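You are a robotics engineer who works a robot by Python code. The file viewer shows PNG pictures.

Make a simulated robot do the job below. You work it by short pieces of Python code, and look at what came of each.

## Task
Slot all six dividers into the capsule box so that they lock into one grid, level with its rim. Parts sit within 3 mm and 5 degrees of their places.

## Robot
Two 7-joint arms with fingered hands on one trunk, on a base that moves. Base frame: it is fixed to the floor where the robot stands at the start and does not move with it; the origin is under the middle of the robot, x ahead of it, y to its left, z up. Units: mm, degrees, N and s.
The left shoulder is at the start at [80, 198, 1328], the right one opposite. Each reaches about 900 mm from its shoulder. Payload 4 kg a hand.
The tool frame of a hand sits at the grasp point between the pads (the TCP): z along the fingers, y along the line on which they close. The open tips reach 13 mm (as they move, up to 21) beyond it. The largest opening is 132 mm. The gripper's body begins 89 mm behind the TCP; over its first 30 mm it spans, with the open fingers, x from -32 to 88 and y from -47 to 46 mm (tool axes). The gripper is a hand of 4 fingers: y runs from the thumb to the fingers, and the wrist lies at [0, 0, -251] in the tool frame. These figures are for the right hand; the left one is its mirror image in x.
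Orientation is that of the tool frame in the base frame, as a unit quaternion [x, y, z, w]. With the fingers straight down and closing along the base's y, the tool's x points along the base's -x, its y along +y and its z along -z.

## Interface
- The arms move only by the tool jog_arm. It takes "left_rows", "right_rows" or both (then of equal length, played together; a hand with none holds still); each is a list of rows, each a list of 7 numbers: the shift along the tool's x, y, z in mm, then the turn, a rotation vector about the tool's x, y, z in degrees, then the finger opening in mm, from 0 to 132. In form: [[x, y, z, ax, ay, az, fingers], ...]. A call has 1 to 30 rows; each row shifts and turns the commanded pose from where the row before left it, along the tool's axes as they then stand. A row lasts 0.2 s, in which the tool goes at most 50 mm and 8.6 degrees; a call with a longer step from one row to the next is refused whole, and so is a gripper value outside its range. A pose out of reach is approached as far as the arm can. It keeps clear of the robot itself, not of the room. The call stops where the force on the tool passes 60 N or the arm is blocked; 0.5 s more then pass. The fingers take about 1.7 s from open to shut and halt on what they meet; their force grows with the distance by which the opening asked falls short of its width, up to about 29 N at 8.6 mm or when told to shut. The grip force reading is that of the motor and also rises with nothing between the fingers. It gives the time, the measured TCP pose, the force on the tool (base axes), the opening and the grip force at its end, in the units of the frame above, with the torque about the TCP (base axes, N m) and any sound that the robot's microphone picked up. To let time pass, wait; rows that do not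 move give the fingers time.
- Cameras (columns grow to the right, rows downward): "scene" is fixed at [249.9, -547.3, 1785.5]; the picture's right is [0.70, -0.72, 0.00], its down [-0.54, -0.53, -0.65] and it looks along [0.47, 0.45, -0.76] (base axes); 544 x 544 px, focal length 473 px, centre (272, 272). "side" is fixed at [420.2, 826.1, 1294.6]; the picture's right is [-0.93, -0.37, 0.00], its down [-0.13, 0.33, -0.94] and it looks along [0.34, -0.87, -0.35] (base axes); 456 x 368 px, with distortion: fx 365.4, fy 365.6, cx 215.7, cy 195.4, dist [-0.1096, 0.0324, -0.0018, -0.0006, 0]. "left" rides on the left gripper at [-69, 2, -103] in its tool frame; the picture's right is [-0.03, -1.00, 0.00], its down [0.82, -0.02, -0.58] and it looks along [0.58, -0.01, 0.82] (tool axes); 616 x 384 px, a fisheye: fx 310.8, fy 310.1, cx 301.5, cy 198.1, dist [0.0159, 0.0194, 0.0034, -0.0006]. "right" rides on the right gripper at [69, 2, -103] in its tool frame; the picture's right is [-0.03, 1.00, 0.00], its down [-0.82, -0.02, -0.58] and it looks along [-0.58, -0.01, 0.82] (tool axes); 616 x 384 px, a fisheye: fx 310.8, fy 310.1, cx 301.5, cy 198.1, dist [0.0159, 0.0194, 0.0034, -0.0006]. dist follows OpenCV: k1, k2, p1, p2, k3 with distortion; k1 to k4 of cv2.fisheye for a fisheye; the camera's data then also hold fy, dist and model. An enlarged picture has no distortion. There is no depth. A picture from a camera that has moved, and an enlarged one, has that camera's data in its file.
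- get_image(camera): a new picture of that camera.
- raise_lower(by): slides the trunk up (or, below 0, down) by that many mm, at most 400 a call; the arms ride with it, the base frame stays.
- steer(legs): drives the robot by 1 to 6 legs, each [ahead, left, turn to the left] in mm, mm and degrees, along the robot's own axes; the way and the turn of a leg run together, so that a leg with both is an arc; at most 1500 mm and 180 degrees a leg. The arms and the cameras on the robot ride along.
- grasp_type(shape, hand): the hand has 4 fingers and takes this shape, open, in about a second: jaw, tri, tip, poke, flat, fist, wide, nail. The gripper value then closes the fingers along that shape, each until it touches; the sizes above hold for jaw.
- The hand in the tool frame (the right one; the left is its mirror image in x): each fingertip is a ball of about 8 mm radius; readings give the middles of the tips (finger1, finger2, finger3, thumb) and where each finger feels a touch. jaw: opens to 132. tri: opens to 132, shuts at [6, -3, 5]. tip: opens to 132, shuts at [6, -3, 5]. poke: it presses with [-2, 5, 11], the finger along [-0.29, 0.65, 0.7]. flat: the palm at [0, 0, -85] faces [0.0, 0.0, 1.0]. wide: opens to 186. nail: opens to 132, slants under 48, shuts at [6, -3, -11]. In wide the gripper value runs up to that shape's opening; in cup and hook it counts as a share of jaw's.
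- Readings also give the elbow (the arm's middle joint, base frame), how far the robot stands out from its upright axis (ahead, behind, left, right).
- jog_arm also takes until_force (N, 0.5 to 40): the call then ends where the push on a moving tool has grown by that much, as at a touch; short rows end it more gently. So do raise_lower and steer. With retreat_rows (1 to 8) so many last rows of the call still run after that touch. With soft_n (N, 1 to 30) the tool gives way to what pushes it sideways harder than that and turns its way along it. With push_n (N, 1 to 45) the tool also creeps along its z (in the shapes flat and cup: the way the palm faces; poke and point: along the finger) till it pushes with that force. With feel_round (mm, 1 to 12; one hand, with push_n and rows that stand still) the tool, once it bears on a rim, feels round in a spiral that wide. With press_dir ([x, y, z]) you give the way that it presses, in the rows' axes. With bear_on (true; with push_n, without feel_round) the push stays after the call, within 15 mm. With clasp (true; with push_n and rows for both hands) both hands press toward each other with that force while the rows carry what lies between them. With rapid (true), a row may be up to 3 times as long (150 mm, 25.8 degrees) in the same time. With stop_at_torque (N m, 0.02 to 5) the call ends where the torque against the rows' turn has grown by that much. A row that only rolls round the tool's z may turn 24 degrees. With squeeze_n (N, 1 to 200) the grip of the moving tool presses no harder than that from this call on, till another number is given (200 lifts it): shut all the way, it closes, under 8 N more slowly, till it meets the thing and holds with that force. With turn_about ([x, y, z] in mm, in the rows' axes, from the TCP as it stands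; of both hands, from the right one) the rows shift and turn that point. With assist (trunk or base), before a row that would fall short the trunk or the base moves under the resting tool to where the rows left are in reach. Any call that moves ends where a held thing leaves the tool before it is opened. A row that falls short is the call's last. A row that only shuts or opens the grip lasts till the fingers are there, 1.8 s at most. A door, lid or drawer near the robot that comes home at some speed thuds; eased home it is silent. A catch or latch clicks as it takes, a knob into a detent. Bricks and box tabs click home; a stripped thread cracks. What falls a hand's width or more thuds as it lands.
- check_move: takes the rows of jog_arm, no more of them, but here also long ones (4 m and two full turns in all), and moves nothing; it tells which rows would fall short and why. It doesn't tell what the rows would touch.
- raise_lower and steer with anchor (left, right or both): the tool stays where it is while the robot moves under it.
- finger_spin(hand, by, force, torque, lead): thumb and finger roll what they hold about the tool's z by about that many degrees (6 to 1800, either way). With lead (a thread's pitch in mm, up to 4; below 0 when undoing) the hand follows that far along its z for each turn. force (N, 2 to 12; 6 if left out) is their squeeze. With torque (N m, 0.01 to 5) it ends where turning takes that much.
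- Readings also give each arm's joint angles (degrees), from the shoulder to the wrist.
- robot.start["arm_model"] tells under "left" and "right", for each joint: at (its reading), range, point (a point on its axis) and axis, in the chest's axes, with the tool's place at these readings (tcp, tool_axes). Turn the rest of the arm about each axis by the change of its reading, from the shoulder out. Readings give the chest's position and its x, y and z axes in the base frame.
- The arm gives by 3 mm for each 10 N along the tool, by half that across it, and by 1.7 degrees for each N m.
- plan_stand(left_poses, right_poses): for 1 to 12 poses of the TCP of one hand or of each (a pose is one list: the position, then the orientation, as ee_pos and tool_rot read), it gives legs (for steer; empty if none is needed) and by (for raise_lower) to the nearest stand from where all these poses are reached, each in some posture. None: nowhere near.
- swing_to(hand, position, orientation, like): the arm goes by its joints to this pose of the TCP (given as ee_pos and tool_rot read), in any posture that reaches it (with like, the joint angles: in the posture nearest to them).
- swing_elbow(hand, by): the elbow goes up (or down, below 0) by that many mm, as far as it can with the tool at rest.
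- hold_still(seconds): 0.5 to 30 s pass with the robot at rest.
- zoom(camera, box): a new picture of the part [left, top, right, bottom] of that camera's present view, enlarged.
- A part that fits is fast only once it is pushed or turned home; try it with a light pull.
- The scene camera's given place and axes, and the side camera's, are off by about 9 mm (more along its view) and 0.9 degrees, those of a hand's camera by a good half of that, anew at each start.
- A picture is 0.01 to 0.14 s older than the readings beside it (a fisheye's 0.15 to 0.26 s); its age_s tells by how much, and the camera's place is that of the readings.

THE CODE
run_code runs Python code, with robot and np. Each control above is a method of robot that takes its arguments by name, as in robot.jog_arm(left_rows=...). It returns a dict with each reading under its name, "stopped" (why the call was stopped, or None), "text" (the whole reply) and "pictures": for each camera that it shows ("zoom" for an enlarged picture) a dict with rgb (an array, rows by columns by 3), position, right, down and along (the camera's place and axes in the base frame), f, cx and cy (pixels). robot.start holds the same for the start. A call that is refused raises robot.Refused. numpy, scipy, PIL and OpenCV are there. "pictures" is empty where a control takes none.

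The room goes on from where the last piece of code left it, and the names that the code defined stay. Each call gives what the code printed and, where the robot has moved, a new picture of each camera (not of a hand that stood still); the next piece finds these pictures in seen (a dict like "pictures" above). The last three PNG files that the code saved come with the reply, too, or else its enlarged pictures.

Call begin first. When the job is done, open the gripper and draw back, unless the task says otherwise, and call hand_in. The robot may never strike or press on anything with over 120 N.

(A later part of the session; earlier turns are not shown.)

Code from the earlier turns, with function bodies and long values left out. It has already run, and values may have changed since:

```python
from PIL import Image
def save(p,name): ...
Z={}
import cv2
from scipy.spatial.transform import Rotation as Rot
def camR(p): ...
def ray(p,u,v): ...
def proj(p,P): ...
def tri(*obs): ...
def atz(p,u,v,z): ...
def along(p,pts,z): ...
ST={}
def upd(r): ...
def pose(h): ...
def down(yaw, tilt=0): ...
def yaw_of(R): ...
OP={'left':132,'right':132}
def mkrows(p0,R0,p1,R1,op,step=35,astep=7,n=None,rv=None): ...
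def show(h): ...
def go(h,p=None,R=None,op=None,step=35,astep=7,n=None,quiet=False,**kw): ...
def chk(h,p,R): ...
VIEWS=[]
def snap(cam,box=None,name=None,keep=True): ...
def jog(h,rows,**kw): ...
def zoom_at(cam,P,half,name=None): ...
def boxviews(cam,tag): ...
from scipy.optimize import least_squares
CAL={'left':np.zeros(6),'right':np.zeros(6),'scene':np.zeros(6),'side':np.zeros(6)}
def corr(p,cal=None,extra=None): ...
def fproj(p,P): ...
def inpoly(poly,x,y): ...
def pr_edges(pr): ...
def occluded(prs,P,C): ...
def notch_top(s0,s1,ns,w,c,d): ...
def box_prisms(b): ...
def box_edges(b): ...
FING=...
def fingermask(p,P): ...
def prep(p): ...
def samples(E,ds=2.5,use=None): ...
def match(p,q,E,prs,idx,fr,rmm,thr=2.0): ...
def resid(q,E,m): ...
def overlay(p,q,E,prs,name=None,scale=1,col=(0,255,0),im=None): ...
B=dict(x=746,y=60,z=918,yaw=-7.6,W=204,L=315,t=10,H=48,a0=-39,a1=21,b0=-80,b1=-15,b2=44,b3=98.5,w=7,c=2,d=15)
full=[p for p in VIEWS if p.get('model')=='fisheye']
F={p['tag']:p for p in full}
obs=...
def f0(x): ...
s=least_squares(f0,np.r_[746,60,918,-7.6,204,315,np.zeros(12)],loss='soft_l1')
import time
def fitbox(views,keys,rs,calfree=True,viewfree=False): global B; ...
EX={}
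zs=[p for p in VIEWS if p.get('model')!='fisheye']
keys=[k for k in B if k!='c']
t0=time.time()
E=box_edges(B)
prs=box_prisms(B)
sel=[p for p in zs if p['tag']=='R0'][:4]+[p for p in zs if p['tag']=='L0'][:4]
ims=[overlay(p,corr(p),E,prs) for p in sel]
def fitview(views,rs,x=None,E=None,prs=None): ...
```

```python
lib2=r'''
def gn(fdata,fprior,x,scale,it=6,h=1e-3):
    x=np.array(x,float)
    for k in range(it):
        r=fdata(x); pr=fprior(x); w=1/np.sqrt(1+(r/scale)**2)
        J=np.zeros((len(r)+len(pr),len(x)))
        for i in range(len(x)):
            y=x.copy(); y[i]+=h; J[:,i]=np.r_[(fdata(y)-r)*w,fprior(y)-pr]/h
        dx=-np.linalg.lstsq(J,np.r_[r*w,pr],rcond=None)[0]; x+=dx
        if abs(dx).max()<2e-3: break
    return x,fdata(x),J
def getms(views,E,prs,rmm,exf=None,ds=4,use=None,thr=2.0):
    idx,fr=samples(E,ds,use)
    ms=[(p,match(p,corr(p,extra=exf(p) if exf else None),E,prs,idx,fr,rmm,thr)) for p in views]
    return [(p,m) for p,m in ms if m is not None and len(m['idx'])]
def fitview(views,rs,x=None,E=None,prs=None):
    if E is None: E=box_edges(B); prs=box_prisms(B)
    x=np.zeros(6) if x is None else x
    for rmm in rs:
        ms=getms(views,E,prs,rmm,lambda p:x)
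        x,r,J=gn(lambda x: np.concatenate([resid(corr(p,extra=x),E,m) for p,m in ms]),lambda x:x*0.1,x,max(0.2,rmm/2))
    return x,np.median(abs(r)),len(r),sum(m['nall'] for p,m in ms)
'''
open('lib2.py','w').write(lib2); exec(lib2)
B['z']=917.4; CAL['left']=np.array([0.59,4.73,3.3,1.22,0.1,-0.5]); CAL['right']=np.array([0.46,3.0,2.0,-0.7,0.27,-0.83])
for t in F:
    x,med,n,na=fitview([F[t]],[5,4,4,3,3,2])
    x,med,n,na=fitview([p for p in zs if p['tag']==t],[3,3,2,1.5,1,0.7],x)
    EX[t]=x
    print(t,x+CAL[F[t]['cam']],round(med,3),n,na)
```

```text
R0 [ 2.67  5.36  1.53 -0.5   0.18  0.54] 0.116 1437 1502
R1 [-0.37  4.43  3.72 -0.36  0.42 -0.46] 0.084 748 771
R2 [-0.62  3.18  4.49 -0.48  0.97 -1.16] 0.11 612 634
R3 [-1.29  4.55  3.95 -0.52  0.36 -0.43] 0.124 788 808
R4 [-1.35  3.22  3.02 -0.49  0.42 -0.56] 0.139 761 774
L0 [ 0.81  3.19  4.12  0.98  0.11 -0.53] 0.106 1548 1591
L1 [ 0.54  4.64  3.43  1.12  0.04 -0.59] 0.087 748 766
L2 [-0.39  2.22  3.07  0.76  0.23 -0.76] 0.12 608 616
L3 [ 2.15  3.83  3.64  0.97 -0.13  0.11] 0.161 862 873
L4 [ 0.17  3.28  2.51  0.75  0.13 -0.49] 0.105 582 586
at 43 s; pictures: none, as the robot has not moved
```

```python
for c,pre in(('left','L'),('right','R')):
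    m=np.mean([EX[t] for t in F if t[0]==pre],0); CAL[c]=CAL[c]+m
    for t in F:
        if t[0]==pre: EX[t]=EX[t]-m
tags=list(F); keys=list(B)
for rmm in(1,0.7):
    E=box_edges(B);prs=box_prisms(B); ms=getms(zs,E,prs,rmm,lambda p:EX[p['tag']],ds=6); nk=len(keys)
    def un(x):
        b=dict(B); b.update(zip(keys,x)); return b,{t:x[nk+12+6*i:nk+18+6*i] for i,t in enumerate(tags)},{'left':x[nk:nk+6],'right':x[nk+6:nk+12]}
    def fd(x):
        b,ex,cal=un(x); E=box_edges(b); return np.concatenate([resid(corr(p,cal,ex[p['tag']]),E,m) for p,m in ms])
    x0=np.r_[[B[k] for k in keys],CAL['left'],CAL['right'],np.concatenate([EX[t] for t in tags])]
    fp=lambda x: np.r_[(x[:nk]-x0[:nk])*0.01,x[nk:nk+12]/np.tile([4,4,4,.7,.7,.7],2),x[nk+12:]/np.tile([1,1,1,.2,.3,.4],len(tags))]
    x,r,J=gn(fd,fp,x0,0.25,it=3); b,ex,cal=un(x); B={k:float(v) for k,v in b.items()}; EX.update(ex); CAL.update(cal)
    print(np.median(abs(r)),{k:round(v,2) for k,v in B.items()},CAL)
for t in tags: print(t,EX[t])
for n in 'abcdghi': Z[n]['cam']='scene'
for n in 'ef': Z[n]['cam']='side'
Rb=Rot.from_euler('z',B['yaw'],degrees=True)
cor=lambda sa,sb,dz=0: np.array([B['x'],B['y'],B['z']+dz])+Rb.apply([sa*B['W']/2,sb*B['L']/2,0])
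for cam,ob,vs in [('scene',[('a',1,1,262,56),('a',-1,1,49,162),('a',1,-1,505,279),('a',-1,-1,284,420)],'aghi'),('side',[('e',1,1,250,90),('e',-1,1,416,138),('f',1,-1,110,189),('f',-1,-1,314,228)],'ef')]:
    x,r,J=gn(lambda x:np.concatenate([fproj(corr(Z[n],extra=x),cor(sa,sb)[None])[0]-[u,v] for n,sa,sb,u,v in ob]),lambda x:x/np.array([9,9,15,1,1,1]),np.zeros(6),5)
    x,med,n,na=fitview([Z[n] for n in vs],[3,2,1.5,1],x); CAL[cam]=x; print(cam,x,med,n,na)
C={n:corr(Z[n]) for n in 'abcdefghi'}
print('L1 far',tri((C['c'],476,128),(C['e'],79,114)))
print('L1 near',tri((C['c'],196,308),(C['e'],352,169)))
print('L2 far',tri((C['d'],470,96),(C['f'],83,77)))
print('L2 near',tri((C['d'],66,433),(C['f'],309,110)))
for a,b in [((234,64),(115,166)),((176,110),(170,172)),((114,158),(227,180)),((49,209),(286,191)),((478,252),(193,111)),((419,305),(242,117)),((359,365),(292,123)),((294,428),(344,129))]:
    print(tri((C['b'],*a),(C['f'],*b)))
```

```text
0.07544704287937806 {'x': 746.24, 'y': 69.37, 'z': 918.15, 'yaw': -6.58, 'W': 213.0, 'L': 322.56, 't': 11.74, 'H': 49.38, 'a0': -39.87, 'a1': 21.93, 'b0': -85.79, 'b1': -19.96, 'b2': 41.84, 'b3': 98.68, 'w': 7.12, 'c': 1.86, 'd': 18.98} {'left': array([-0.13,  3.73,  2.95,  0.84,  0.27, -0.67]), 'right': array([-0.65,  4.15,  2.6 , -0.49,  0.61, -0.64]), 'scene': array([0., 0., 0., 0., 0., 0.]), 'side': array([0., 0., 0., 0., 0., 0.])}
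0.07268922015340365 {'x': 746.25, 'y': 69.33, 'z': 918.29, 'yaw': -6.59, 'W': 212.86, 'L': 322.39, 't': 11.74, 'H': 49.34, 'a0': -39.85, 'a1': 21.9, 'b0': -85.73, 'b1': -19.92, 'b2': 41.84, 'b3': 98.66, 'w': 7.11, 'c': 1.88, 'd': 18.96} {'left': array([-0.12,  3.77,  2.99,  0.83,  0.27, -0.66]), 'right': array([-0.64,  4.21,  2.62, -0.48,  0.61, -0.63]), 'scene': array([0., 0., 0., 0., 0., 0.]), 'side': array([0., 0., 0., 0., 0., 0.])}
R0 [ 1.82  0.3  -1.63 -0.15 -0.2   0.93]
R1 [-0.31 -0.15  0.5   0.03 -0.02 -0.08]
R2 [-0.32 -0.14  1.1   0.06  0.43 -0.8 ]
R3 [-0.53  0.43  0.47 -0.03 -0.12 -0.09]
R4 [-0.7  -0.17 -0.28  0.06  0.01 -0.17]
L0 [-0.26 -0.48  1.18  0.    0.04 -0.12]
L1 [ 0.05  0.8   0.46  0.07 -0.02 -0.19]
L2 [-0.24 -0.5  -0.48  0.01  0.15 -0.31]
L3 [ 1.02  0.08  0.18 -0.01 -0.15  0.52]
L4 [-0.58  0.33 -1.15 -0.01  0.02 -0.12]
scene [  9.31   5.48 -22.49   0.56  -0.55  -1.08] 0.11385517510586313 2694 2758
side [ 3.13 -4.21 15.15 -0.57 -0.14 -0.21] 0.16583785224944594 1349 1441
L1 far (array([1025.28,  310.15,  904.38]), [0.1, 0.1])
L1 near (array([704.18, 295.12, 905.48]), [0.5, 0.5])
L2 far (array([1044.63, -508.15,  904.79]), [0.0, 0.0])
L2 near (array([ 725.84, -465.56,  906.66]), [0.0, 0.0])
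(array([ 851.76, -170.36,  915.27]), [0.0, 0.0])
(array([ 791.64, -169.31,  917.04]), [0.4, 0.4])
(array([ 731.65, -167.17,  917.59]), [0.5, 0.5])
(array([ 672.18, -164.46,  915.8 ]), [0.1, 0.1])
(array([ 844.01, -380.86,  915.87]), [0.5, 0.5])
(array([ 783.83, -377.61,  916.85]), [1.3, 1.3])
(array([ 724.29, -376.53,  916.73]), [1.0, 1.0])
(array([ 664.19, -374.73,  917.1 ]), [0.6, 0.6])
at 43 s; pictures: none, as the robot has not moved
```

```python
lib3=r'''
def div_profile(g,kind):
    L,Lb,H,he,w,c,sd=g['L'],g['Lb'],g['H'],g['he'],g['w'],g['c'],g['sd']
    if kind=='long':
        top=notch_top(-L/2,L/2,[g['s%d'%i] for i in range(4)],w,c,sd)
        return np.array(top+[(L/2,-he),(Lb/2,-he),(Lb/2,-H),(-Lb/2,-H),(-Lb/2,-he),(-L/2,-he)])
    bot=[(s,-H-z) for s,z in notch_top(-Lb/2,Lb/2,[g['s0'],g['s1']],w,c,sd)]
    return np.array([(-L/2,0),(-L/2,-he),(-Lb/2,-he)]+bot+[(Lb/2,-he),(L/2,-he),(L/2,0)])
def poseR(x): return Rot.from_euler('ZYX',x[3:6],degrees=True)
def div_prism(x,g,kind): return (np.array(x[:3],float),poseR(x).as_matrix(),div_profile(g,kind),g['th'])
def cams(p): return EX.get(p.get('tag'))
def fitdivs(names,views,rs,keys=(),others=(),sig=(50,50,50,10,10,10),ds=4,verbose=True):
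    kind=KIND[names[0]]; g=G[kind]; keys=list(keys); nk=len(keys)
    for rmm in rs:
        prs=[div_prism(D[n],G[KIND[n]],KIND[n]) for n in D]+list(others)
        MS={n:getms(views,pr_edges(div_prism(D[n],g,kind)),prs,rmm,cams,ds) for n in names}
        def fd(x):
            gg=dict(g); gg.update(zip(keys,x)); out=[]
            for i,n in enumerate(names):
                E=pr_edges(div_prism(x[nk+6*i:nk+6*i+6],gg,kind)); out+=[resid(corr(p,extra=cams(p)),E,m) for p,m in MS[n]]
            return np.concatenate(out)
        x0=np.r_[[g[k] for k in keys],np.concatenate([D[n] for n in names])]
        x,r,J=gn(fd,lambda x:(x-x0)/np.r_[np.full(nk,5.),np.tile(sig,len(names))],x0,max(0.2,rmm/3),it=4)
        g.update(zip(keys,map(float,x)))
        for i,n in enumerate(names): D[n]=x[nk+6*i:nk+6*i+6]
    if verbose:
        print('med',round(np.median(abs(r)),3),len(r),{k:round(v,2) for k,v in g.items()} if keys else '')
        for n in names: print(n,D[n])
def ovall(p,name=None,scale=1,names=None,box=True):
    prs=[div_prism(D[n],G[KIND[n]],KIND[n]) for n in D]; bp=box_prisms(B)
    E=np.concatenate([pr_edges(div_prism(D[n],G[KIND[n]],KIND[n])) for n in (names or D)])
    q=corr(p,extra=cams(p))
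    im=overlay(p,q,E,prs+bp,None,scale,(255,0,0))
    if box: im=overlay(p,q,box_edges(B),prs+bp,None,scale,(0,255,0),im)
    if name: Image.fromarray(im).save(name)
    return im
def sheet(ims,name,cols=2):
    h=max(i.shape[0] for i in ims); w=max(i.shape[1] for i in ims); rows=(len(ims)+cols-1)//cols
    S=np.zeros((rows*h,cols*w,3),'uint8')
    for k,i in enumerate(ims): S[k//cols*h:k//cols*h+i.shape[0],k%cols*w:k%cols*w+i.shape[1]]=i
    Image.fromarray(S).save(name)
'''
open('lib3.py','w').write(lib3); exec(lib3)
G={'long':dict(L=322,Lb=296,H=46,he=19,th=6,w=7.1,c=1.9,sd=23,s0=-85.7,s1=-19.9,s2=41.8,s3=98.7),
   'short':dict(L=211,Lb=187,H=46,he=19,th=6,w=7.1,c=1.9,sd=23,s0=-39.85,s1=21.9)}
KIND={'L1':'long','L2':'long','S1':'short','S2':'short','S3':'short','S4':'short'}
D={'L1':np.array([864.7,302.6,905,182.7,0,0]),'L2':np.array([885.2,-486.9,905.5,-7.6,0,0]),
   'S1':np.array([668.2,-269.6,916.5,-92.2,0,0]),'S2':np.array([728,-271.9,916.5,87.9,0,0]),'S3':np.array([787.7,-273.5,916.5,-92.1,0,0]),'S4':np.array([847.9,-275.6,916,87.9,0,0])}
fx=[Z[n] for n in 'abcdefghi']
fitdivs(['L1','L2'],fx+zs,[3,2,1.5,1,0.7],keys=list(G['long']),others=box_prisms(B))
fitdivs(['S1','S2','S3','S4'],[Z['b'],Z['f']],[2,1.5,1,0.7],keys=['L','Lb','H','he','th','sd','s0','s1'],others=box_prisms(B))
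sheet([ovall(Z[n]) for n in 'bdie'],'o1.png')
```

```text
med 0.152 4106 {'L': 319.9, 'Lb': 296.96, 'H': 47.99, 'he': 17.2, 'th': 5.97, 'w': 7.13, 'c': 1.69, 'sd': 25.46, 's0': -85.65, 's1': -19.95, 's2': 41.76, 's3': 98.45}
L1 [864.39 303.06 905.13 182.38   0.02   0.35]
L2 [ 885.02 -487.3   905.84   -7.64   -0.16   -0.15]
med 0.095 1908 {'L': 210.54, 'Lb': 187.48, 'H': 49.05, 'he': 17.22, 'th': 6.09, 'w': 7.1, 'c': 1.9, 'sd': 25.62, 's0': -39.86, 's1': 21.9}
S1 [ 668.25 -270.02  915.8   -92.02   -0.02    0.03]
S2 [ 727.95 -272.1   915.9    87.99   -0.01   -0.1 ]
S3 [ 787.65 -274.12  915.94  -92.04   -0.1     0.12]
S4 [ 847.43 -276.2   915.86   88.     -0.02   -0.16]
at 43 s; pictures: o1.png
```

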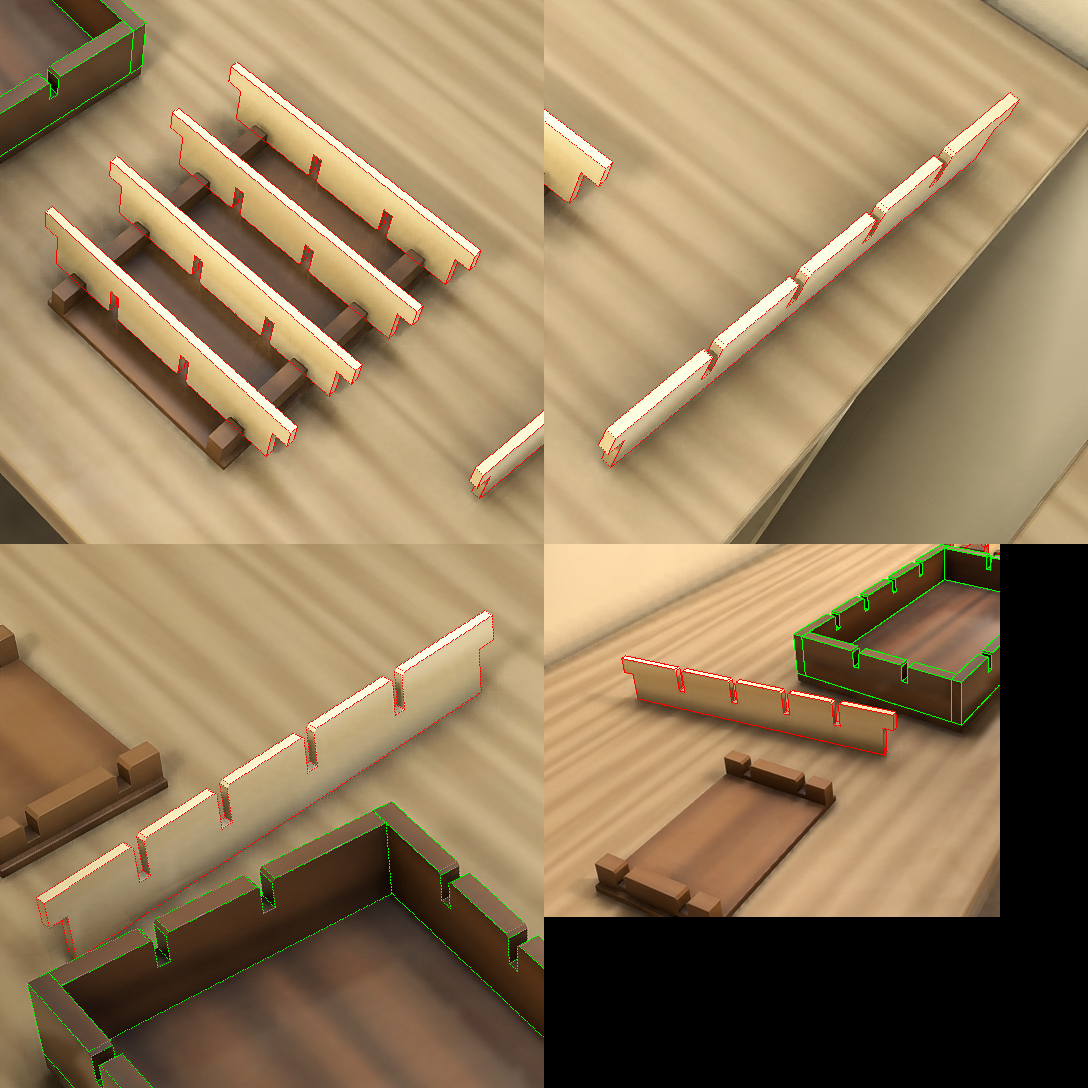

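```python
G['long']['H']=48.8; G['short']['H']=48.9
go('left',[830,390,1000],down(182.4),op=36)
go('left',[830,390,890],down(182.4))
r=go('left',[830,390,860],down(182.4),step=2,until_force=2)
print(r['text'])
```

```text
left p [828.6 390.7 998.9] yaw -177.48 zax [    2    -2 -1000] F [-0.2, -0.5, -0.1] M [-0.01, 0.01, -0.01] op 35.0 gf 0.0 stop None
left p [830.6 389.7 891.1] yaw -177.59 zax [   -2    -2 -1000] F [0.2, 1.3, 0.3] M [0.01, 0.0, 0.02] op 35.0 gf 0.1 stop None
  >> left_touch: [-, -, -, [-17.9, -29.0, 14.2]]
STOPPED stopped in row 12 (left hand): the force on the tool changed by as much as was asked; the commanded pose now lies on the row's line, as far along as the tool got
left p [829.1 390.2 869.3] yaw -177.59 zax [    0    -2 -1000] F [0.7, -0.1, 0.9] M [-0.01, -0.01, 0.03] op 34.9 gf 0.1 stop stopped in row 12 (left hand): the force on the tool changed by as much as was asked; the commanded pose now lies on the row's line, as far along as the tool got
t: 50.3
left_ee_pos: [829.1, 390.2, 869.3]
left_tool_rot: [1.0, 0.021, 0.0, 0.001]
left_wrist_force: [0.7, -0.1, 0.9]
left_moment: [-0.01, -0.01, 0.03]
left_opening: 34.9
left_gripper_force: 0.1
left_shape: jaw
left_fingertips: [[-17.6, 26.1, 5.4], [18.0, 26.0, 6.0], [18.0, -26.5, 5.8], [-17.9, -25.7, 5.9]]
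left_touch: [-, -, -, [-17.9, -29.0, 14.2]]
left_joint angles: [21.0, 31.5, 12.3, 41.1, 148.3, 102.1, 39.7]
left_elbow: [544.7, 281.8, 1186.9]
right_ee_pos: [780.6, -250.9, 1039.7]
right_tool_rot: [-0.656, 0.755, 0.0, -0.001]
right_wrist_force: [0.2, 0.1, -0.9]
right_moment: [0.0, 0.0, -0.01]
right_opening: 131.9
right_gripper_force: 0.2
right_shape: jaw
right_fingertips: [[18.9, 73.6, 5.0], [-19.1, 73.7, 5.1], [-17.3, -74.1, 5.4], [18.1, -72.8, 4.6]]
right_joint angles: [6.7, -6.9, 74.4, 41.5, 126.0, 139.9, -52.5]
right_elbow: [479.8, -212.0, 1227.9]
left joints allow a turn about the tool's z of: [220.0, -130.0]
trunk travel left (down, up): [-835.0, 5.0]
robot x, y, heading: [252.5, -2.0, -0.1]
stands out: [640.0, 275.0, 452.0, 345.0]
chest position: [254.4, 1.1, 1426.3]
chest axes: [[1.0, 0.0015, -0.0028], [-0.0015, 1.0, -0.0004], [0.0028, 0.0004, 1.0]]
stopped in row 12 (left hand): the force on the tool changed by as much as was asked; the commanded pose now lies on the row's line, as far along as the tool got
at 50 s; pictures: scene, left, side
```

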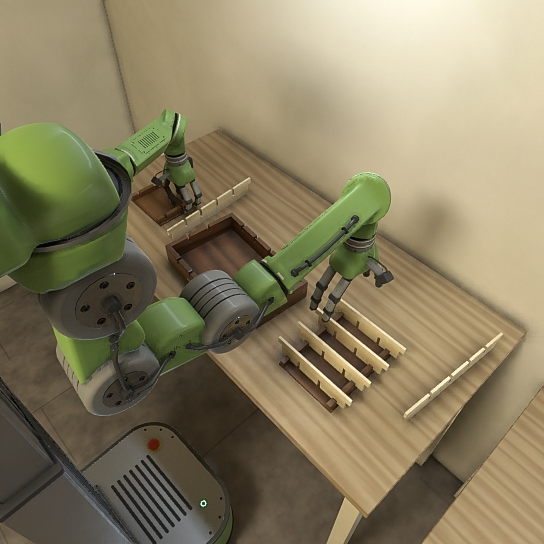

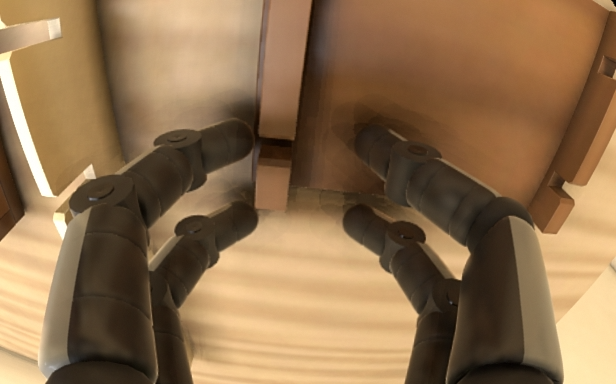

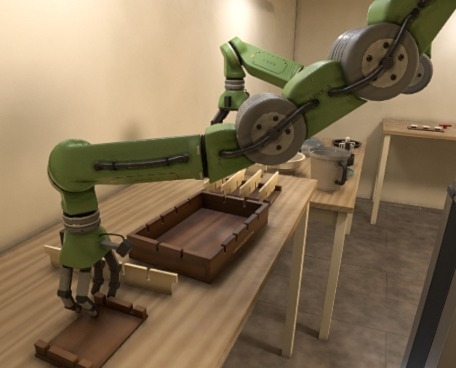

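```python
p=snap('side',[30,240,170,368],'t1')
go('left',[829.1,390.2,960],down(182.4))
p=snap('side',[25,190,215,368],'t2')
a=np.asarray(Z['e']['rgb']).astype('uint8'); b=np.asarray(p['rgb']).astype('uint8')
sheet([a,b,(a//2+b//2)],'t2.png',3)
```

```text
left p [827.8 391.8 961.4] yaw -177.59 zax [    4     0 -1000] F [-0.4, 0.4, -0.4] M [0.03, 0.01, -0.01] op 34.9 gf 0.0 stop None
at 51 s; pictures: scene, left, side, t1.png, t2.png
```

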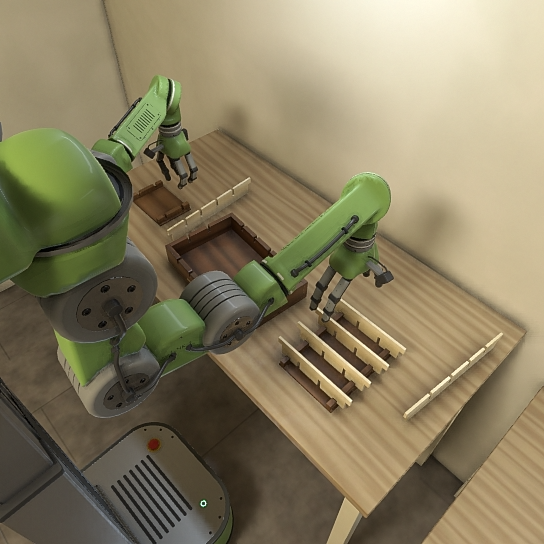

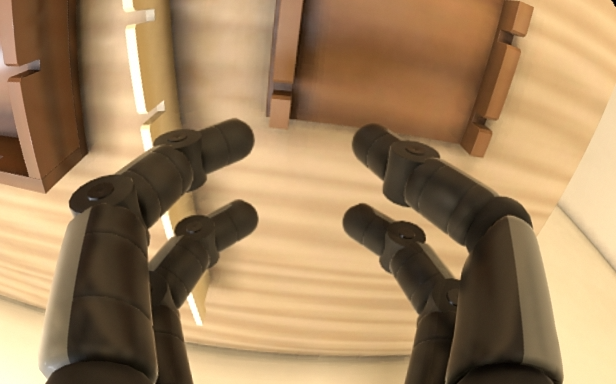

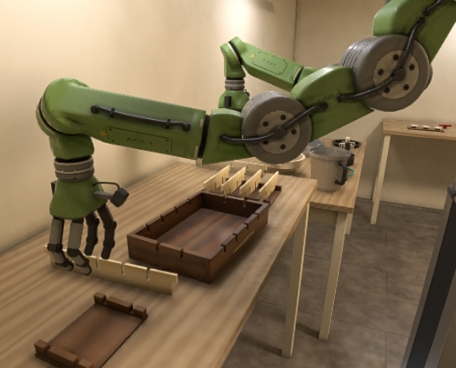

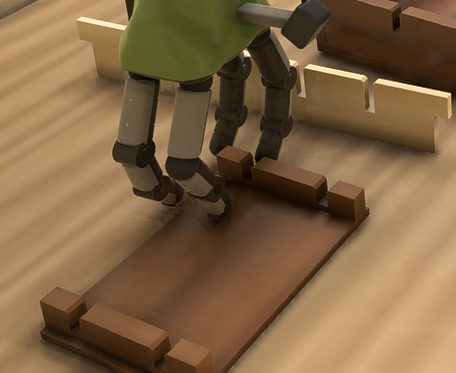

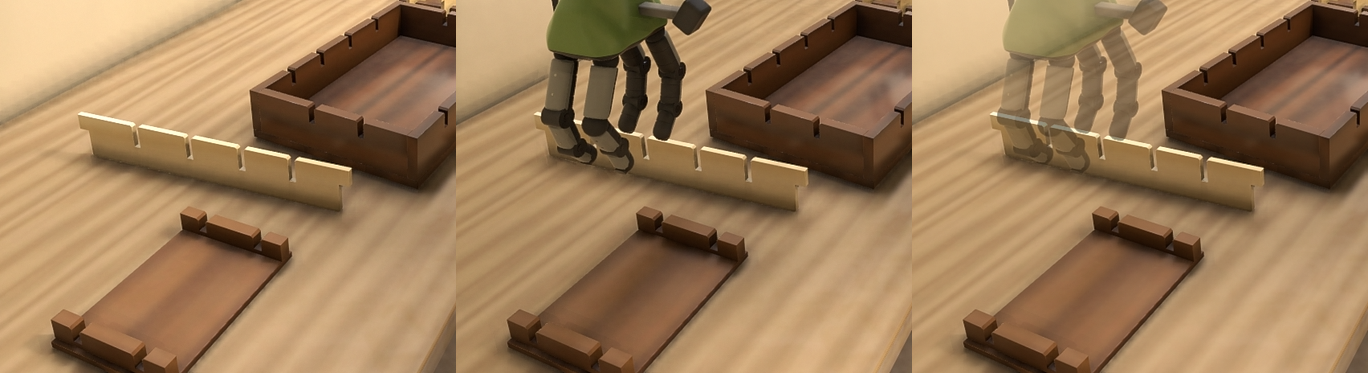

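```python
dz=-7.2
B['z']+=dz
for n in D: D[n][2]+=dz
for c in('left','right'): CAL[c]=CAL[c]+dz*np.array([0,.579,-.815])
CAL['scene']=CAL['scene']+camR(Z['a'])@[0,0,dz]; CAL['side']=CAL['side']+camR(Z['e'])@[0,0,dz]
print(CAL)
p=snap('left'); q=corr(p); tp,TR=pose('left')
def toolx(u,v,x):
    o,d=ray(q,u,v); o=TR.inv().apply(o-tp); d=TR.inv().apply(d); return o+d*(x-o[0])/d[0]
for uv,x in [((236,139),-18),((371,143),-18),((177,137),-28),((417,150),-28),((97,194),-30),((242,217),18),((359,220),18),((193,224),8),((404,230),8)]: print(uv,toolx(*uv,x))
tips=tp+TR.apply(np.array(ST['left_fingertips']))
print(fproj(q,tips))
im=np.ascontiguousarray(p['rgb'].astype('uint8')); im=cv2.resize(im,None,fx=2,fy=2,interpolation=cv2.INTER_CUBIC)
for T,uv in zip(tips,fproj(q,tips)):
    cv2.circle(im,tuple(int(x) for x in uv*2),int(2*8*310/np.linalg.norm(T-q['position'])),(0,255,0),1)
Image.fromarray(im).save('t1.png')
```

```text
Traceback (most recent call last):
  File "code21", line 5, in <module>
    for c in('left','right'): CAL[c]=CAL[c]+dz*np.array([0,.579,-.815])
                                     ~~~~~~^~~~~~~~~~~~~~~~~~~~~~~~~~~~
ValueError: operands could not be broadcast together with shapes (6,) (3,)
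at 51 s; pictures: none, as the robot has not moved
```

```python
for c in('left','right'): CAL[c][:3]+=dz*np.array([0,.579,-.815])
CAL['scene'][:3]+=camR(Z['a'])@[0,0,dz]; CAL['side'][:3]+=camR(Z['e'])@[0,0,dz]
print(CAL,B['z'],D['L1'])
p=snap('left'); q=corr(p); tp,TR=pose('left')
def toolx(u,v,x):
    o,d=ray(q,u,v); o=TR.inv().apply(o-tp); d=TR.inv().apply(d); return o+d*(x-o[0])/d[0]
for uv,x in [((236,139),-18),((371,143),-18),((177,137),-28),((417,150),-28),((97,194),-30),((242,217),18),((359,220),18),((193,224),8),((404,230),8)]: print(uv,toolx(*uv,x))
tips=tp+TR.apply(np.array(ST['left_fingertips']))
print(fproj(q,tips))
im=np.ascontiguousarray(p['rgb'].astype('uint8')); im=cv2.resize(im,None,fx=2,fy=2,interpolation=cv2.INTER_CUBIC)
for T,uv in zip(tips,fproj(q,tips)):
    cv2.circle(im,tuple(int(x) for x in uv*2),int(2*8*310/np.linalg.norm(T-q['position'])),(0,255,0),1)
Image.fromarray(im).save('t1.png')
```

```text
{'left': array([-0.12, -0.4 ,  8.86,  0.83,  0.27, -0.66]), 'right': array([-0.64,  0.04,  8.49, -0.48,  0.61, -0.63]), 'scene': array([  9.31,  10.19, -17.04,   0.56,  -0.55,  -1.08]), 'side': array([ 3.13,  2.52, 17.7 , -0.57, -0.14, -0.21])} 911.0909245498578 [864.39 303.06 897.93 182.38   0.02   0.35]
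(236, 139) [-18.    24.28   8.09]
(371, 143) [-18.   -25.7    9.13]
(177, 137) [-28.    38.07 -13.14]
(417, 150) [-28.   -33.28 -16.43]
(97, 194) [-30.    44.84 -47.46]
(242, 217) [18.   24.27  7.82]
(359, 220) [ 18.   -26.07   8.4 ]
(193, 224) [  8.    39.32 -10.32]
(404, 230) [  8.   -39.36  -9.81]
[[229.76 142.93]
 [237.33 219.46]
 [360.86 223.81]
 [372.65 146.89]]
at 51 s; pictures: t1.png
```

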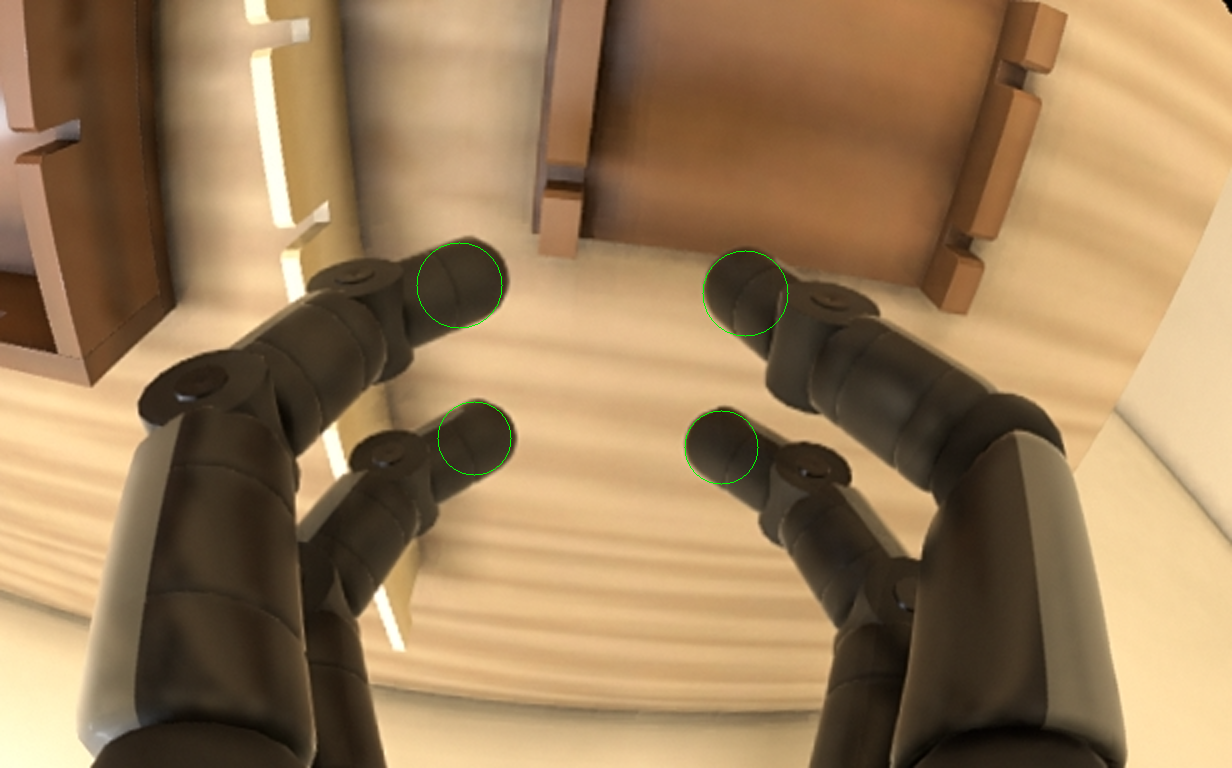

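```python
lib4=r'''
def capsules(h):
    tp,TR=pose(h); out=[]
    for T in np.array(ST[h+'_fingertips']):
        sg=np.sign(T[1]); y=abs(T[1])
        J1=np.array([T[0],sg*np.interp(y,[8,26,74],[24,39,72]),np.interp(y,[8,26,74],[-9,-11,-16])])
        J2=np.array([T[0],sg*np.interp(y,[8,26,74],[40,46,60]),-44]); J3=np.array([T[0],sg*32,-95])
        for a,b,r in((T,J1,10.5),(J1,J2,14),(J2,J3,16)): out.append((tp+TR.apply(a),tp+TR.apply(b),r))
    return out
def armcaps(h):
    tp,TR=pose(h); w=tp+TR.apply([0,0,-251]); e=np.array(ST[h+'_elbow']); sx=1 if h=='right' else -1
    return [(tp+TR.apply([0,0,-135]),w,52),(w,e,62),(tp+TR.apply([sx*72,0,-110]),tp+TR.apply([sx*40,0,-130]),22)]
def fingermask(q,P):
    m=np.zeros(len(P),bool)
    if 'caps' not in q:
        if q['cam'] not in('left','right'): return m
        qq=dict(q); qq.update(f=310.8,fy=310.1,cx=301.5,cy=198.1,dist=[0.0159,0.0194,0.0034,-0.0006],model='fisheye'); uv=fproj(qq,P)
        for poly in FING: m|=inpoly(poly,uv[:,0],uv[:,1])
        return m
    C=q['position']; d=P-C; L=np.linalg.norm(d,axis=1); d=d/L[:,None]
    for a,b,r in q['caps']:
        n=max(2,int(np.linalg.norm(b-a)/r*2)+1)
        for c in np.linspace(a,b,n):
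            t=np.clip(d@(c-C),0,L); m|=np.linalg.norm(C+d*t[:,None]-c,axis=1)<r
    return m
NT=[0]; LAST={}
def gather(cam,pts,half=None,full=True):
    NT[0]+=1; tag='%s%d'%(cam,NT[0]); half=half or {'left':55,'right':55,'scene':45,'side':38}[cam]
    caps=capsules('left')+capsules('right')+sum([armcaps(h) for h in('left','right') if h!=cam],[])
    p=snap(cam); p['tag']=tag; p['caps']=caps; H,W=p['rgb'].shape[:2]; out=[p] if(full and cam in('left','right')) else []
    q=corr(p); done=[]
    for P in pts:
        P=np.array(P,float)
        if (P-q['position'])@q['along']<10: continue
        u,v=fproj(q,P[None])[0]
        if not(-20<u<W+20 and -25<v<H+10): continue
        u=np.clip(u,half,W-half); v=np.clip(v,half,H-half)
        if any(max(abs(u-a),abs(v-b))<half*0.6 for a,b in done): continue
        done.append((u,v)); z=snap(cam,[int(u-half),int(v-half),int(u+half),int(v+half)]); z['tag']=tag; z['caps']=caps; out.append(z)
    if cam in('left','right'): EX[tag]=np.zeros(6)
    LAST[cam]=out
    return out
def dpt(n,s,z=0,x=None):
    x=D[n] if x is None else x; return x[:3]+poseR(x).apply([s,0,z])
def bpt(a,b,z=0): return np.array([B['x'],B['y'],B['z']+z])+Rot.from_euler('z',B['yaw'],degrees=True).apply([a,b,0])
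def oprs(n,x=None):
    if n=='box':
        b=dict(B)
        if x is not None: b['x'],b['y'],b['yaw']=x
        return box_prisms(b)
    return [div_prism(D[n] if x is None else x,G[KIND[n]],KIND[n])]
def oedges(n,x=None): return np.concatenate([pr_edges(p) for p in oprs(n,x)])
def fit(views,free=(),static=('box',),rs=(2.5,1.5,1,0.6),sig=None,verbose=True,ds=4):
    tags=sorted({p['tag'] for p in views if p['cam'] in('left','right')}); sig=sig or {}
    getx=lambda n: np.array([B['x'],B['y'],B['yaw']]) if n=='box' else np.array(D[n],float)
    x0=np.concatenate([getx(n) for n in free]+[np.zeros(6) for t in tags]); x=np.concatenate([getx(n) for n in free]+[EX[t] for t in tags])
    sg=np.concatenate([np.array(sig.get(n,[3,3,1] if n=='box' else [8,8,8,4,4,4]),float) for n in free]+[[1.5,1.2,1.2,.25,.4,.6] for t in tags])
    sl={};k=0
    for n in free: m=3 if n=='box' else 6; sl[n]=slice(k,k+m); k+=m
    for t in tags: sl[t]=slice(k,k+6); k+=6
    for rmm in rs:
        prs=sum([oprs(n) for n in ['box']+list(D)],[]); ES={n:oedges(n) for n in static}
        MS={n:getms(views,oedges(n),prs,rmm,cams,ds if n!='box' else ds*1.5) for n in list(free)+list(static)}
        def fd(x,parts=False):
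            out=[];Q={id(p):corr(p,extra=x[sl[p['tag']]] if p.get('tag') in sl else None) for p in views}
            for n in MS:
                E=oedges(n,x[sl[n]]) if n in free else ES[n]
                out+=[resid(Q[id(p)],E,m) for p,m in MS[n]]
            return np.concatenate(out)
        x,r,J=gn(fd,lambda x:(x-x0)/sg*0.6,x,max(0.2,rmm/3),it=3)
        for n in free:
            if n=='box': B['x'],B['y'],B['yaw']=map(float,x[sl[n]])
            else: D[n]=x[sl[n]].copy()
        for t in tags: EX[t]=x[sl[t]].copy()
    if verbose:
        sd=np.sqrt(np.diag(np.linalg.inv(J.T@J)))*0.6
        for n in MS:
            s=''
            for c in('left','right','scene','side'):
                rr=[resid(corr(p,extra=cams(p)),oedges(n),m) for p,m in MS[n] if p['cam']==c]
                if rr: rr=np.concatenate(rr); s+=' %s %d/%d %.2f'%(c,len(rr),sum(m['nall'] for p,m in MS[n] if p['cam']==c),np.median(abs(rr)))
            print(' ',n,getx(n) if n in free else '', ('sd',sd[sl[n]]) if n in free else '',s)
        for t in tags: print(' ',t,EX[t])
def truetcp(p):
    q0=corr(p); q=corr(p,extra=EX[p['tag']]); dR=Rot.from_matrix(camR(q).T@camR(q0))
    return q['position']+dR.apply(p['tcp']-q0['position']),dR*p['R']
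def rel(h,pa,Ra,pb,Rb,op=None,**kw):
    # move so that the (true) pose a becomes pose b
    if op is not None: OP[h]=op
    r=jog(h,mkrows(pa,Ra,pb,Rb,OP[h],kw.pop('step',35),kw.pop('astep',7),kw.pop('n',None)),**kw); show(h); return r
def griperr(h,n,s,z,flip=False):
    tp,TR=truetcp(LAST[h][0]); Pg=dpt(n,s,z); Rg=down(D[n][3]+(180 if flip else 0))
    print('grip err (tool mm)',TR.inv().apply(Pg-tp),'deg',np.degrees((TR.inv()*Rg).as_rotvec()))
    return tp,TR,Pg,Rg
'''
open('lib4.py','w').write(lib4); exec(lib4)
D['L1'][4:]=0; D['L2'][4:]=0
go('left',dpt('L1',11,45),down(D['L1'][3]))
go('left',dpt('L1',11,25),down(D['L1'][3]))
V=gather('left',[dpt('L1',s) for s in(60,20,-20,-86,-160)]+[bpt(100,160),bpt(22,155)])
fit(V,static=('box','L1'))
griperr('left','L1',11,25)
sheet([ovall(p) for p in V[:4]],'o1.png')
```

```text
left p [855.3 302.8 942.5] yaw -177.48 zax [   -6     2 -1000] F [0.5, 0.8, -0.6] M [0.0, -0.02, -0.01] op 34.8 gf 0.1 stop None
left p [855.  301.7 921.8] yaw -177.36 zax [    2     0 -1000] F [0.3, 0.2, 0.2] M [0.0, 0.01, 0.01] op 34.8 gf 0.1 stop None
  box    left 96/187 0.44
  L1    left 613/630 0.08
  left1 [-0.18  0.68 -1.83  0.16 -0.19 -0.17]
grip err (tool mm) [-0.81 -1.56  0.57] deg [0.26 0.04 0.29]
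at 54 s; pictures: scene, left, side, o1.png
```

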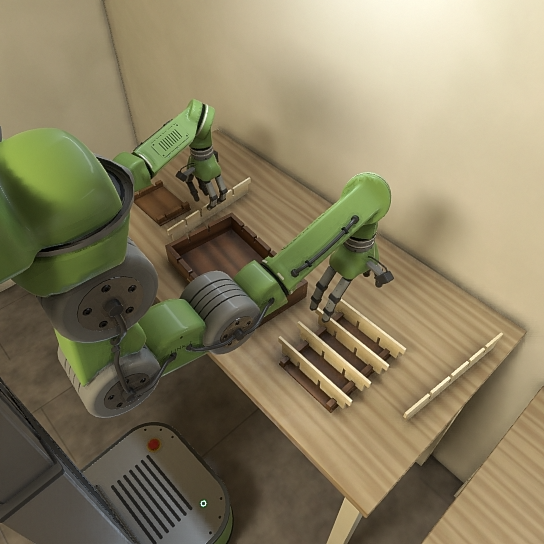

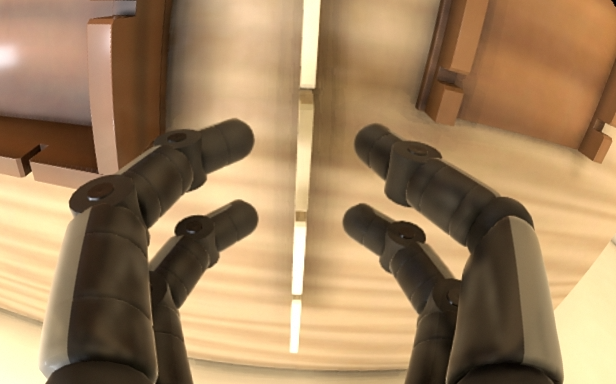

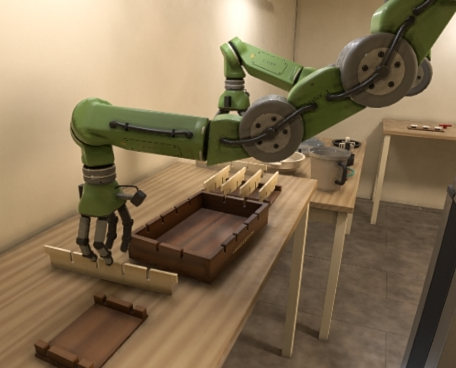

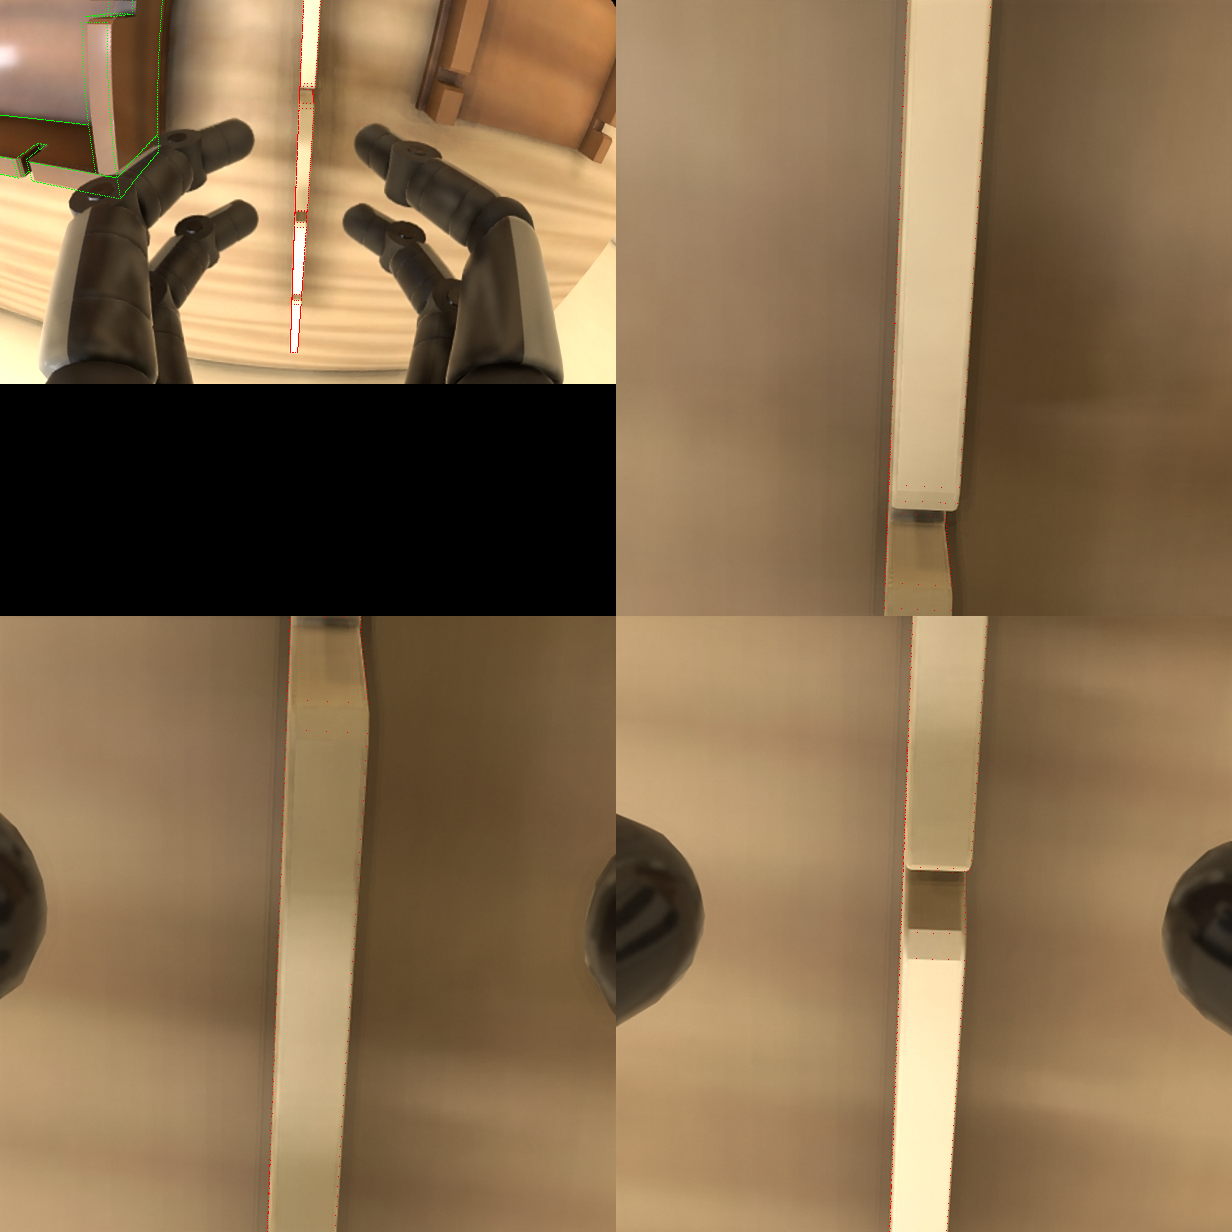

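```python
tp,TR,Pg,Rg=griperr('left','L1',11,-7)
rel('left',tp,TR,Pg,Rg,step=12,until_force=4)
V=gather('left',[dpt('L1',s) for s in(42,-20,-86,-160)])
fit(V,static=('L1',))
tp,TR,Pg,Rg=griperr('left','L1',11,-7)
print(ST['left_fingertips'])
```

```text
grip err (tool mm) [-0.79 -1.71 32.57] deg [0.26 0.04 0.29]
left p [851.6 302.3 890. ] yaw -177.82 zax [    0     2 -1000] F [0.9, -0.3, -1.0] M [-0.03, 0.03, -0.02] op 34.8 gf 0.0 stop None
  L1    left 362/364 0.07
  left2 [-1.   -0.75 -0.01  0.08  0.05 -0.02]
grip err (tool mm) [ 2.53 -1.15 -1.44] deg [-0.14  0.07 -0.16]
[[-17.6, 26.1, 5.4], [18.0, 26.0, 6.0], [18.0, -26.5, 5.8], [-17.9, -25.7, 5.9]]
at 55 s; pictures: scene, left, side, 208_zoom.png, 209_zoom.png, 210_zoom.png
```

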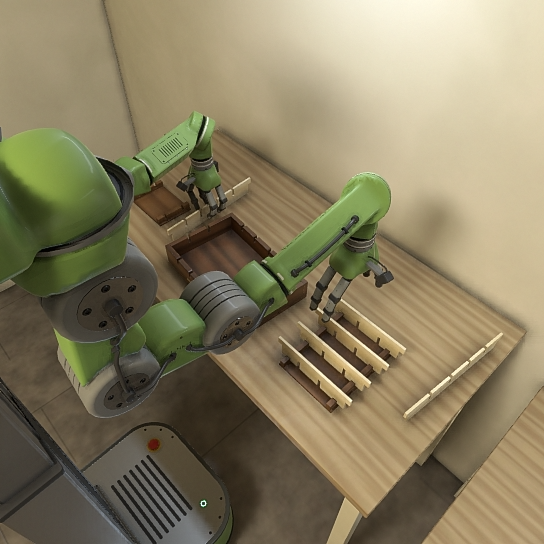

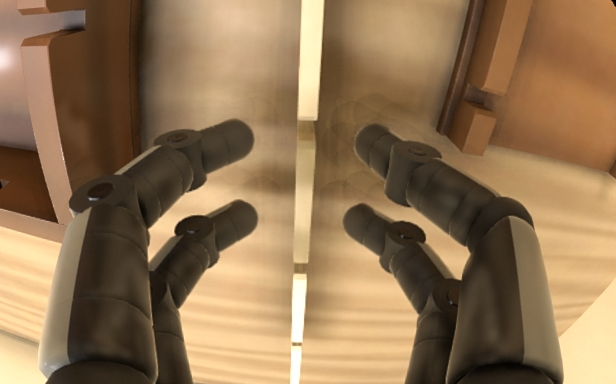

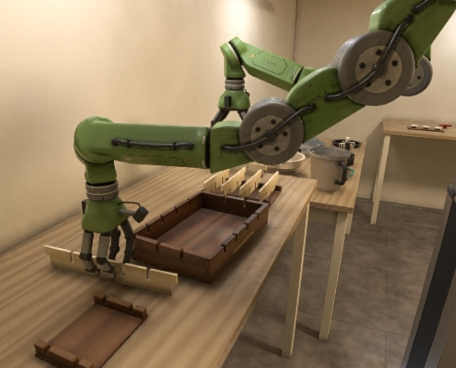

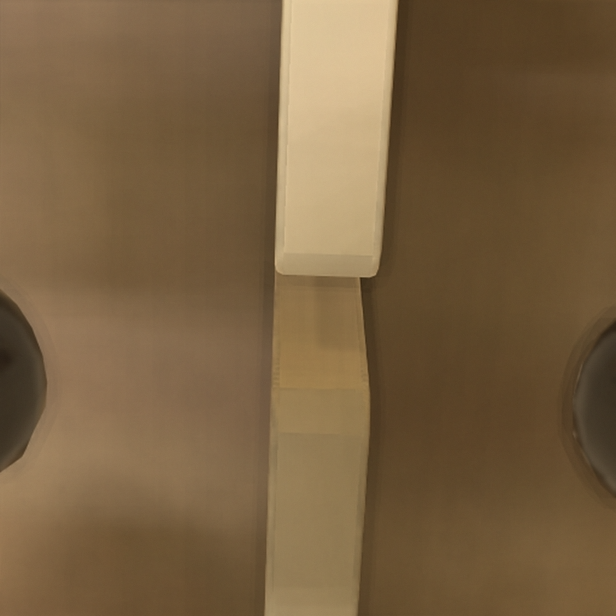

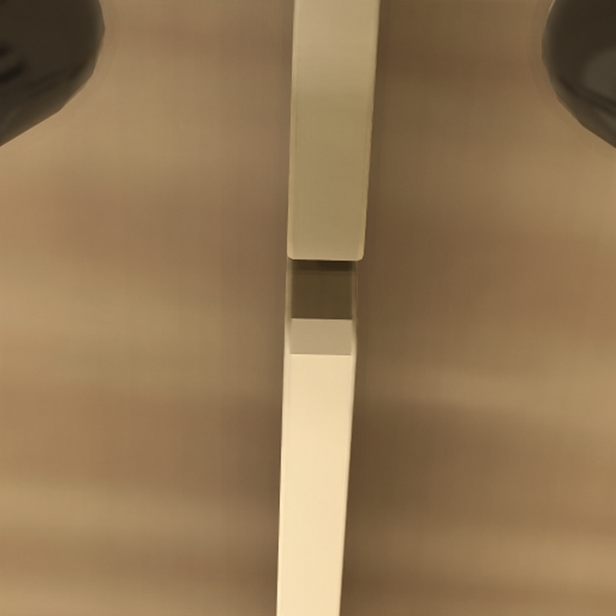

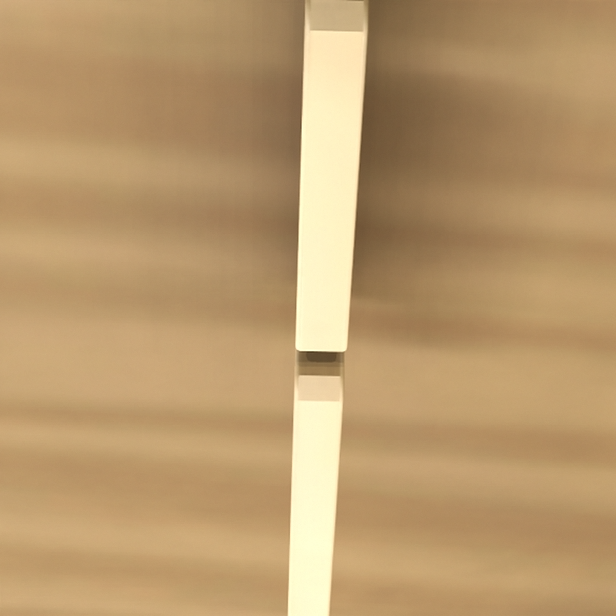

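```python
for i in range(2):
    rel('left',tp,TR,Pg,Rg)
    V=gather('left',[dpt('L1',s) for s in(42,-20,-86,-160)])
    fit(V,static=('L1',))
    tp,TR,Pg,Rg=griperr('left','L1',11,-7)
save(V[0],'o1.png')
```

```text
left p [855.7 304.7 891. ] yaw -177.82 zax [    0     2 -1000] F [0.5, -0.2, -0.2] M [-0.02, -0.04, -0.03] op 34.8 gf 0.1 stop None
  L1    left 273/275 0.06
  left3 [-1.79 -1.52 -1.09  0.05 -0.11 -0.13]
grip err (tool mm) [-0.47 -0.06  0.02] deg [ 0.06  0.05 -0.16]
left p [854.2 303.4 892.9] yaw -177.25 zax [    8     6 -1000] F [0.1, -0.2, 0.0] M [-0.01, 0.0, 0.01] op 34.8 gf 0.0 stop None
  L1    left 279/282 0.06
  left4 [-0.74 -1.48 -0.3   0.14 -0.12 -0.05]
grip err (tool mm) [ 0.73 -0.25  1.2 ] deg [-0.2  -0.33  0.35]
at 56 s; pictures: scene, side, o1.png
```

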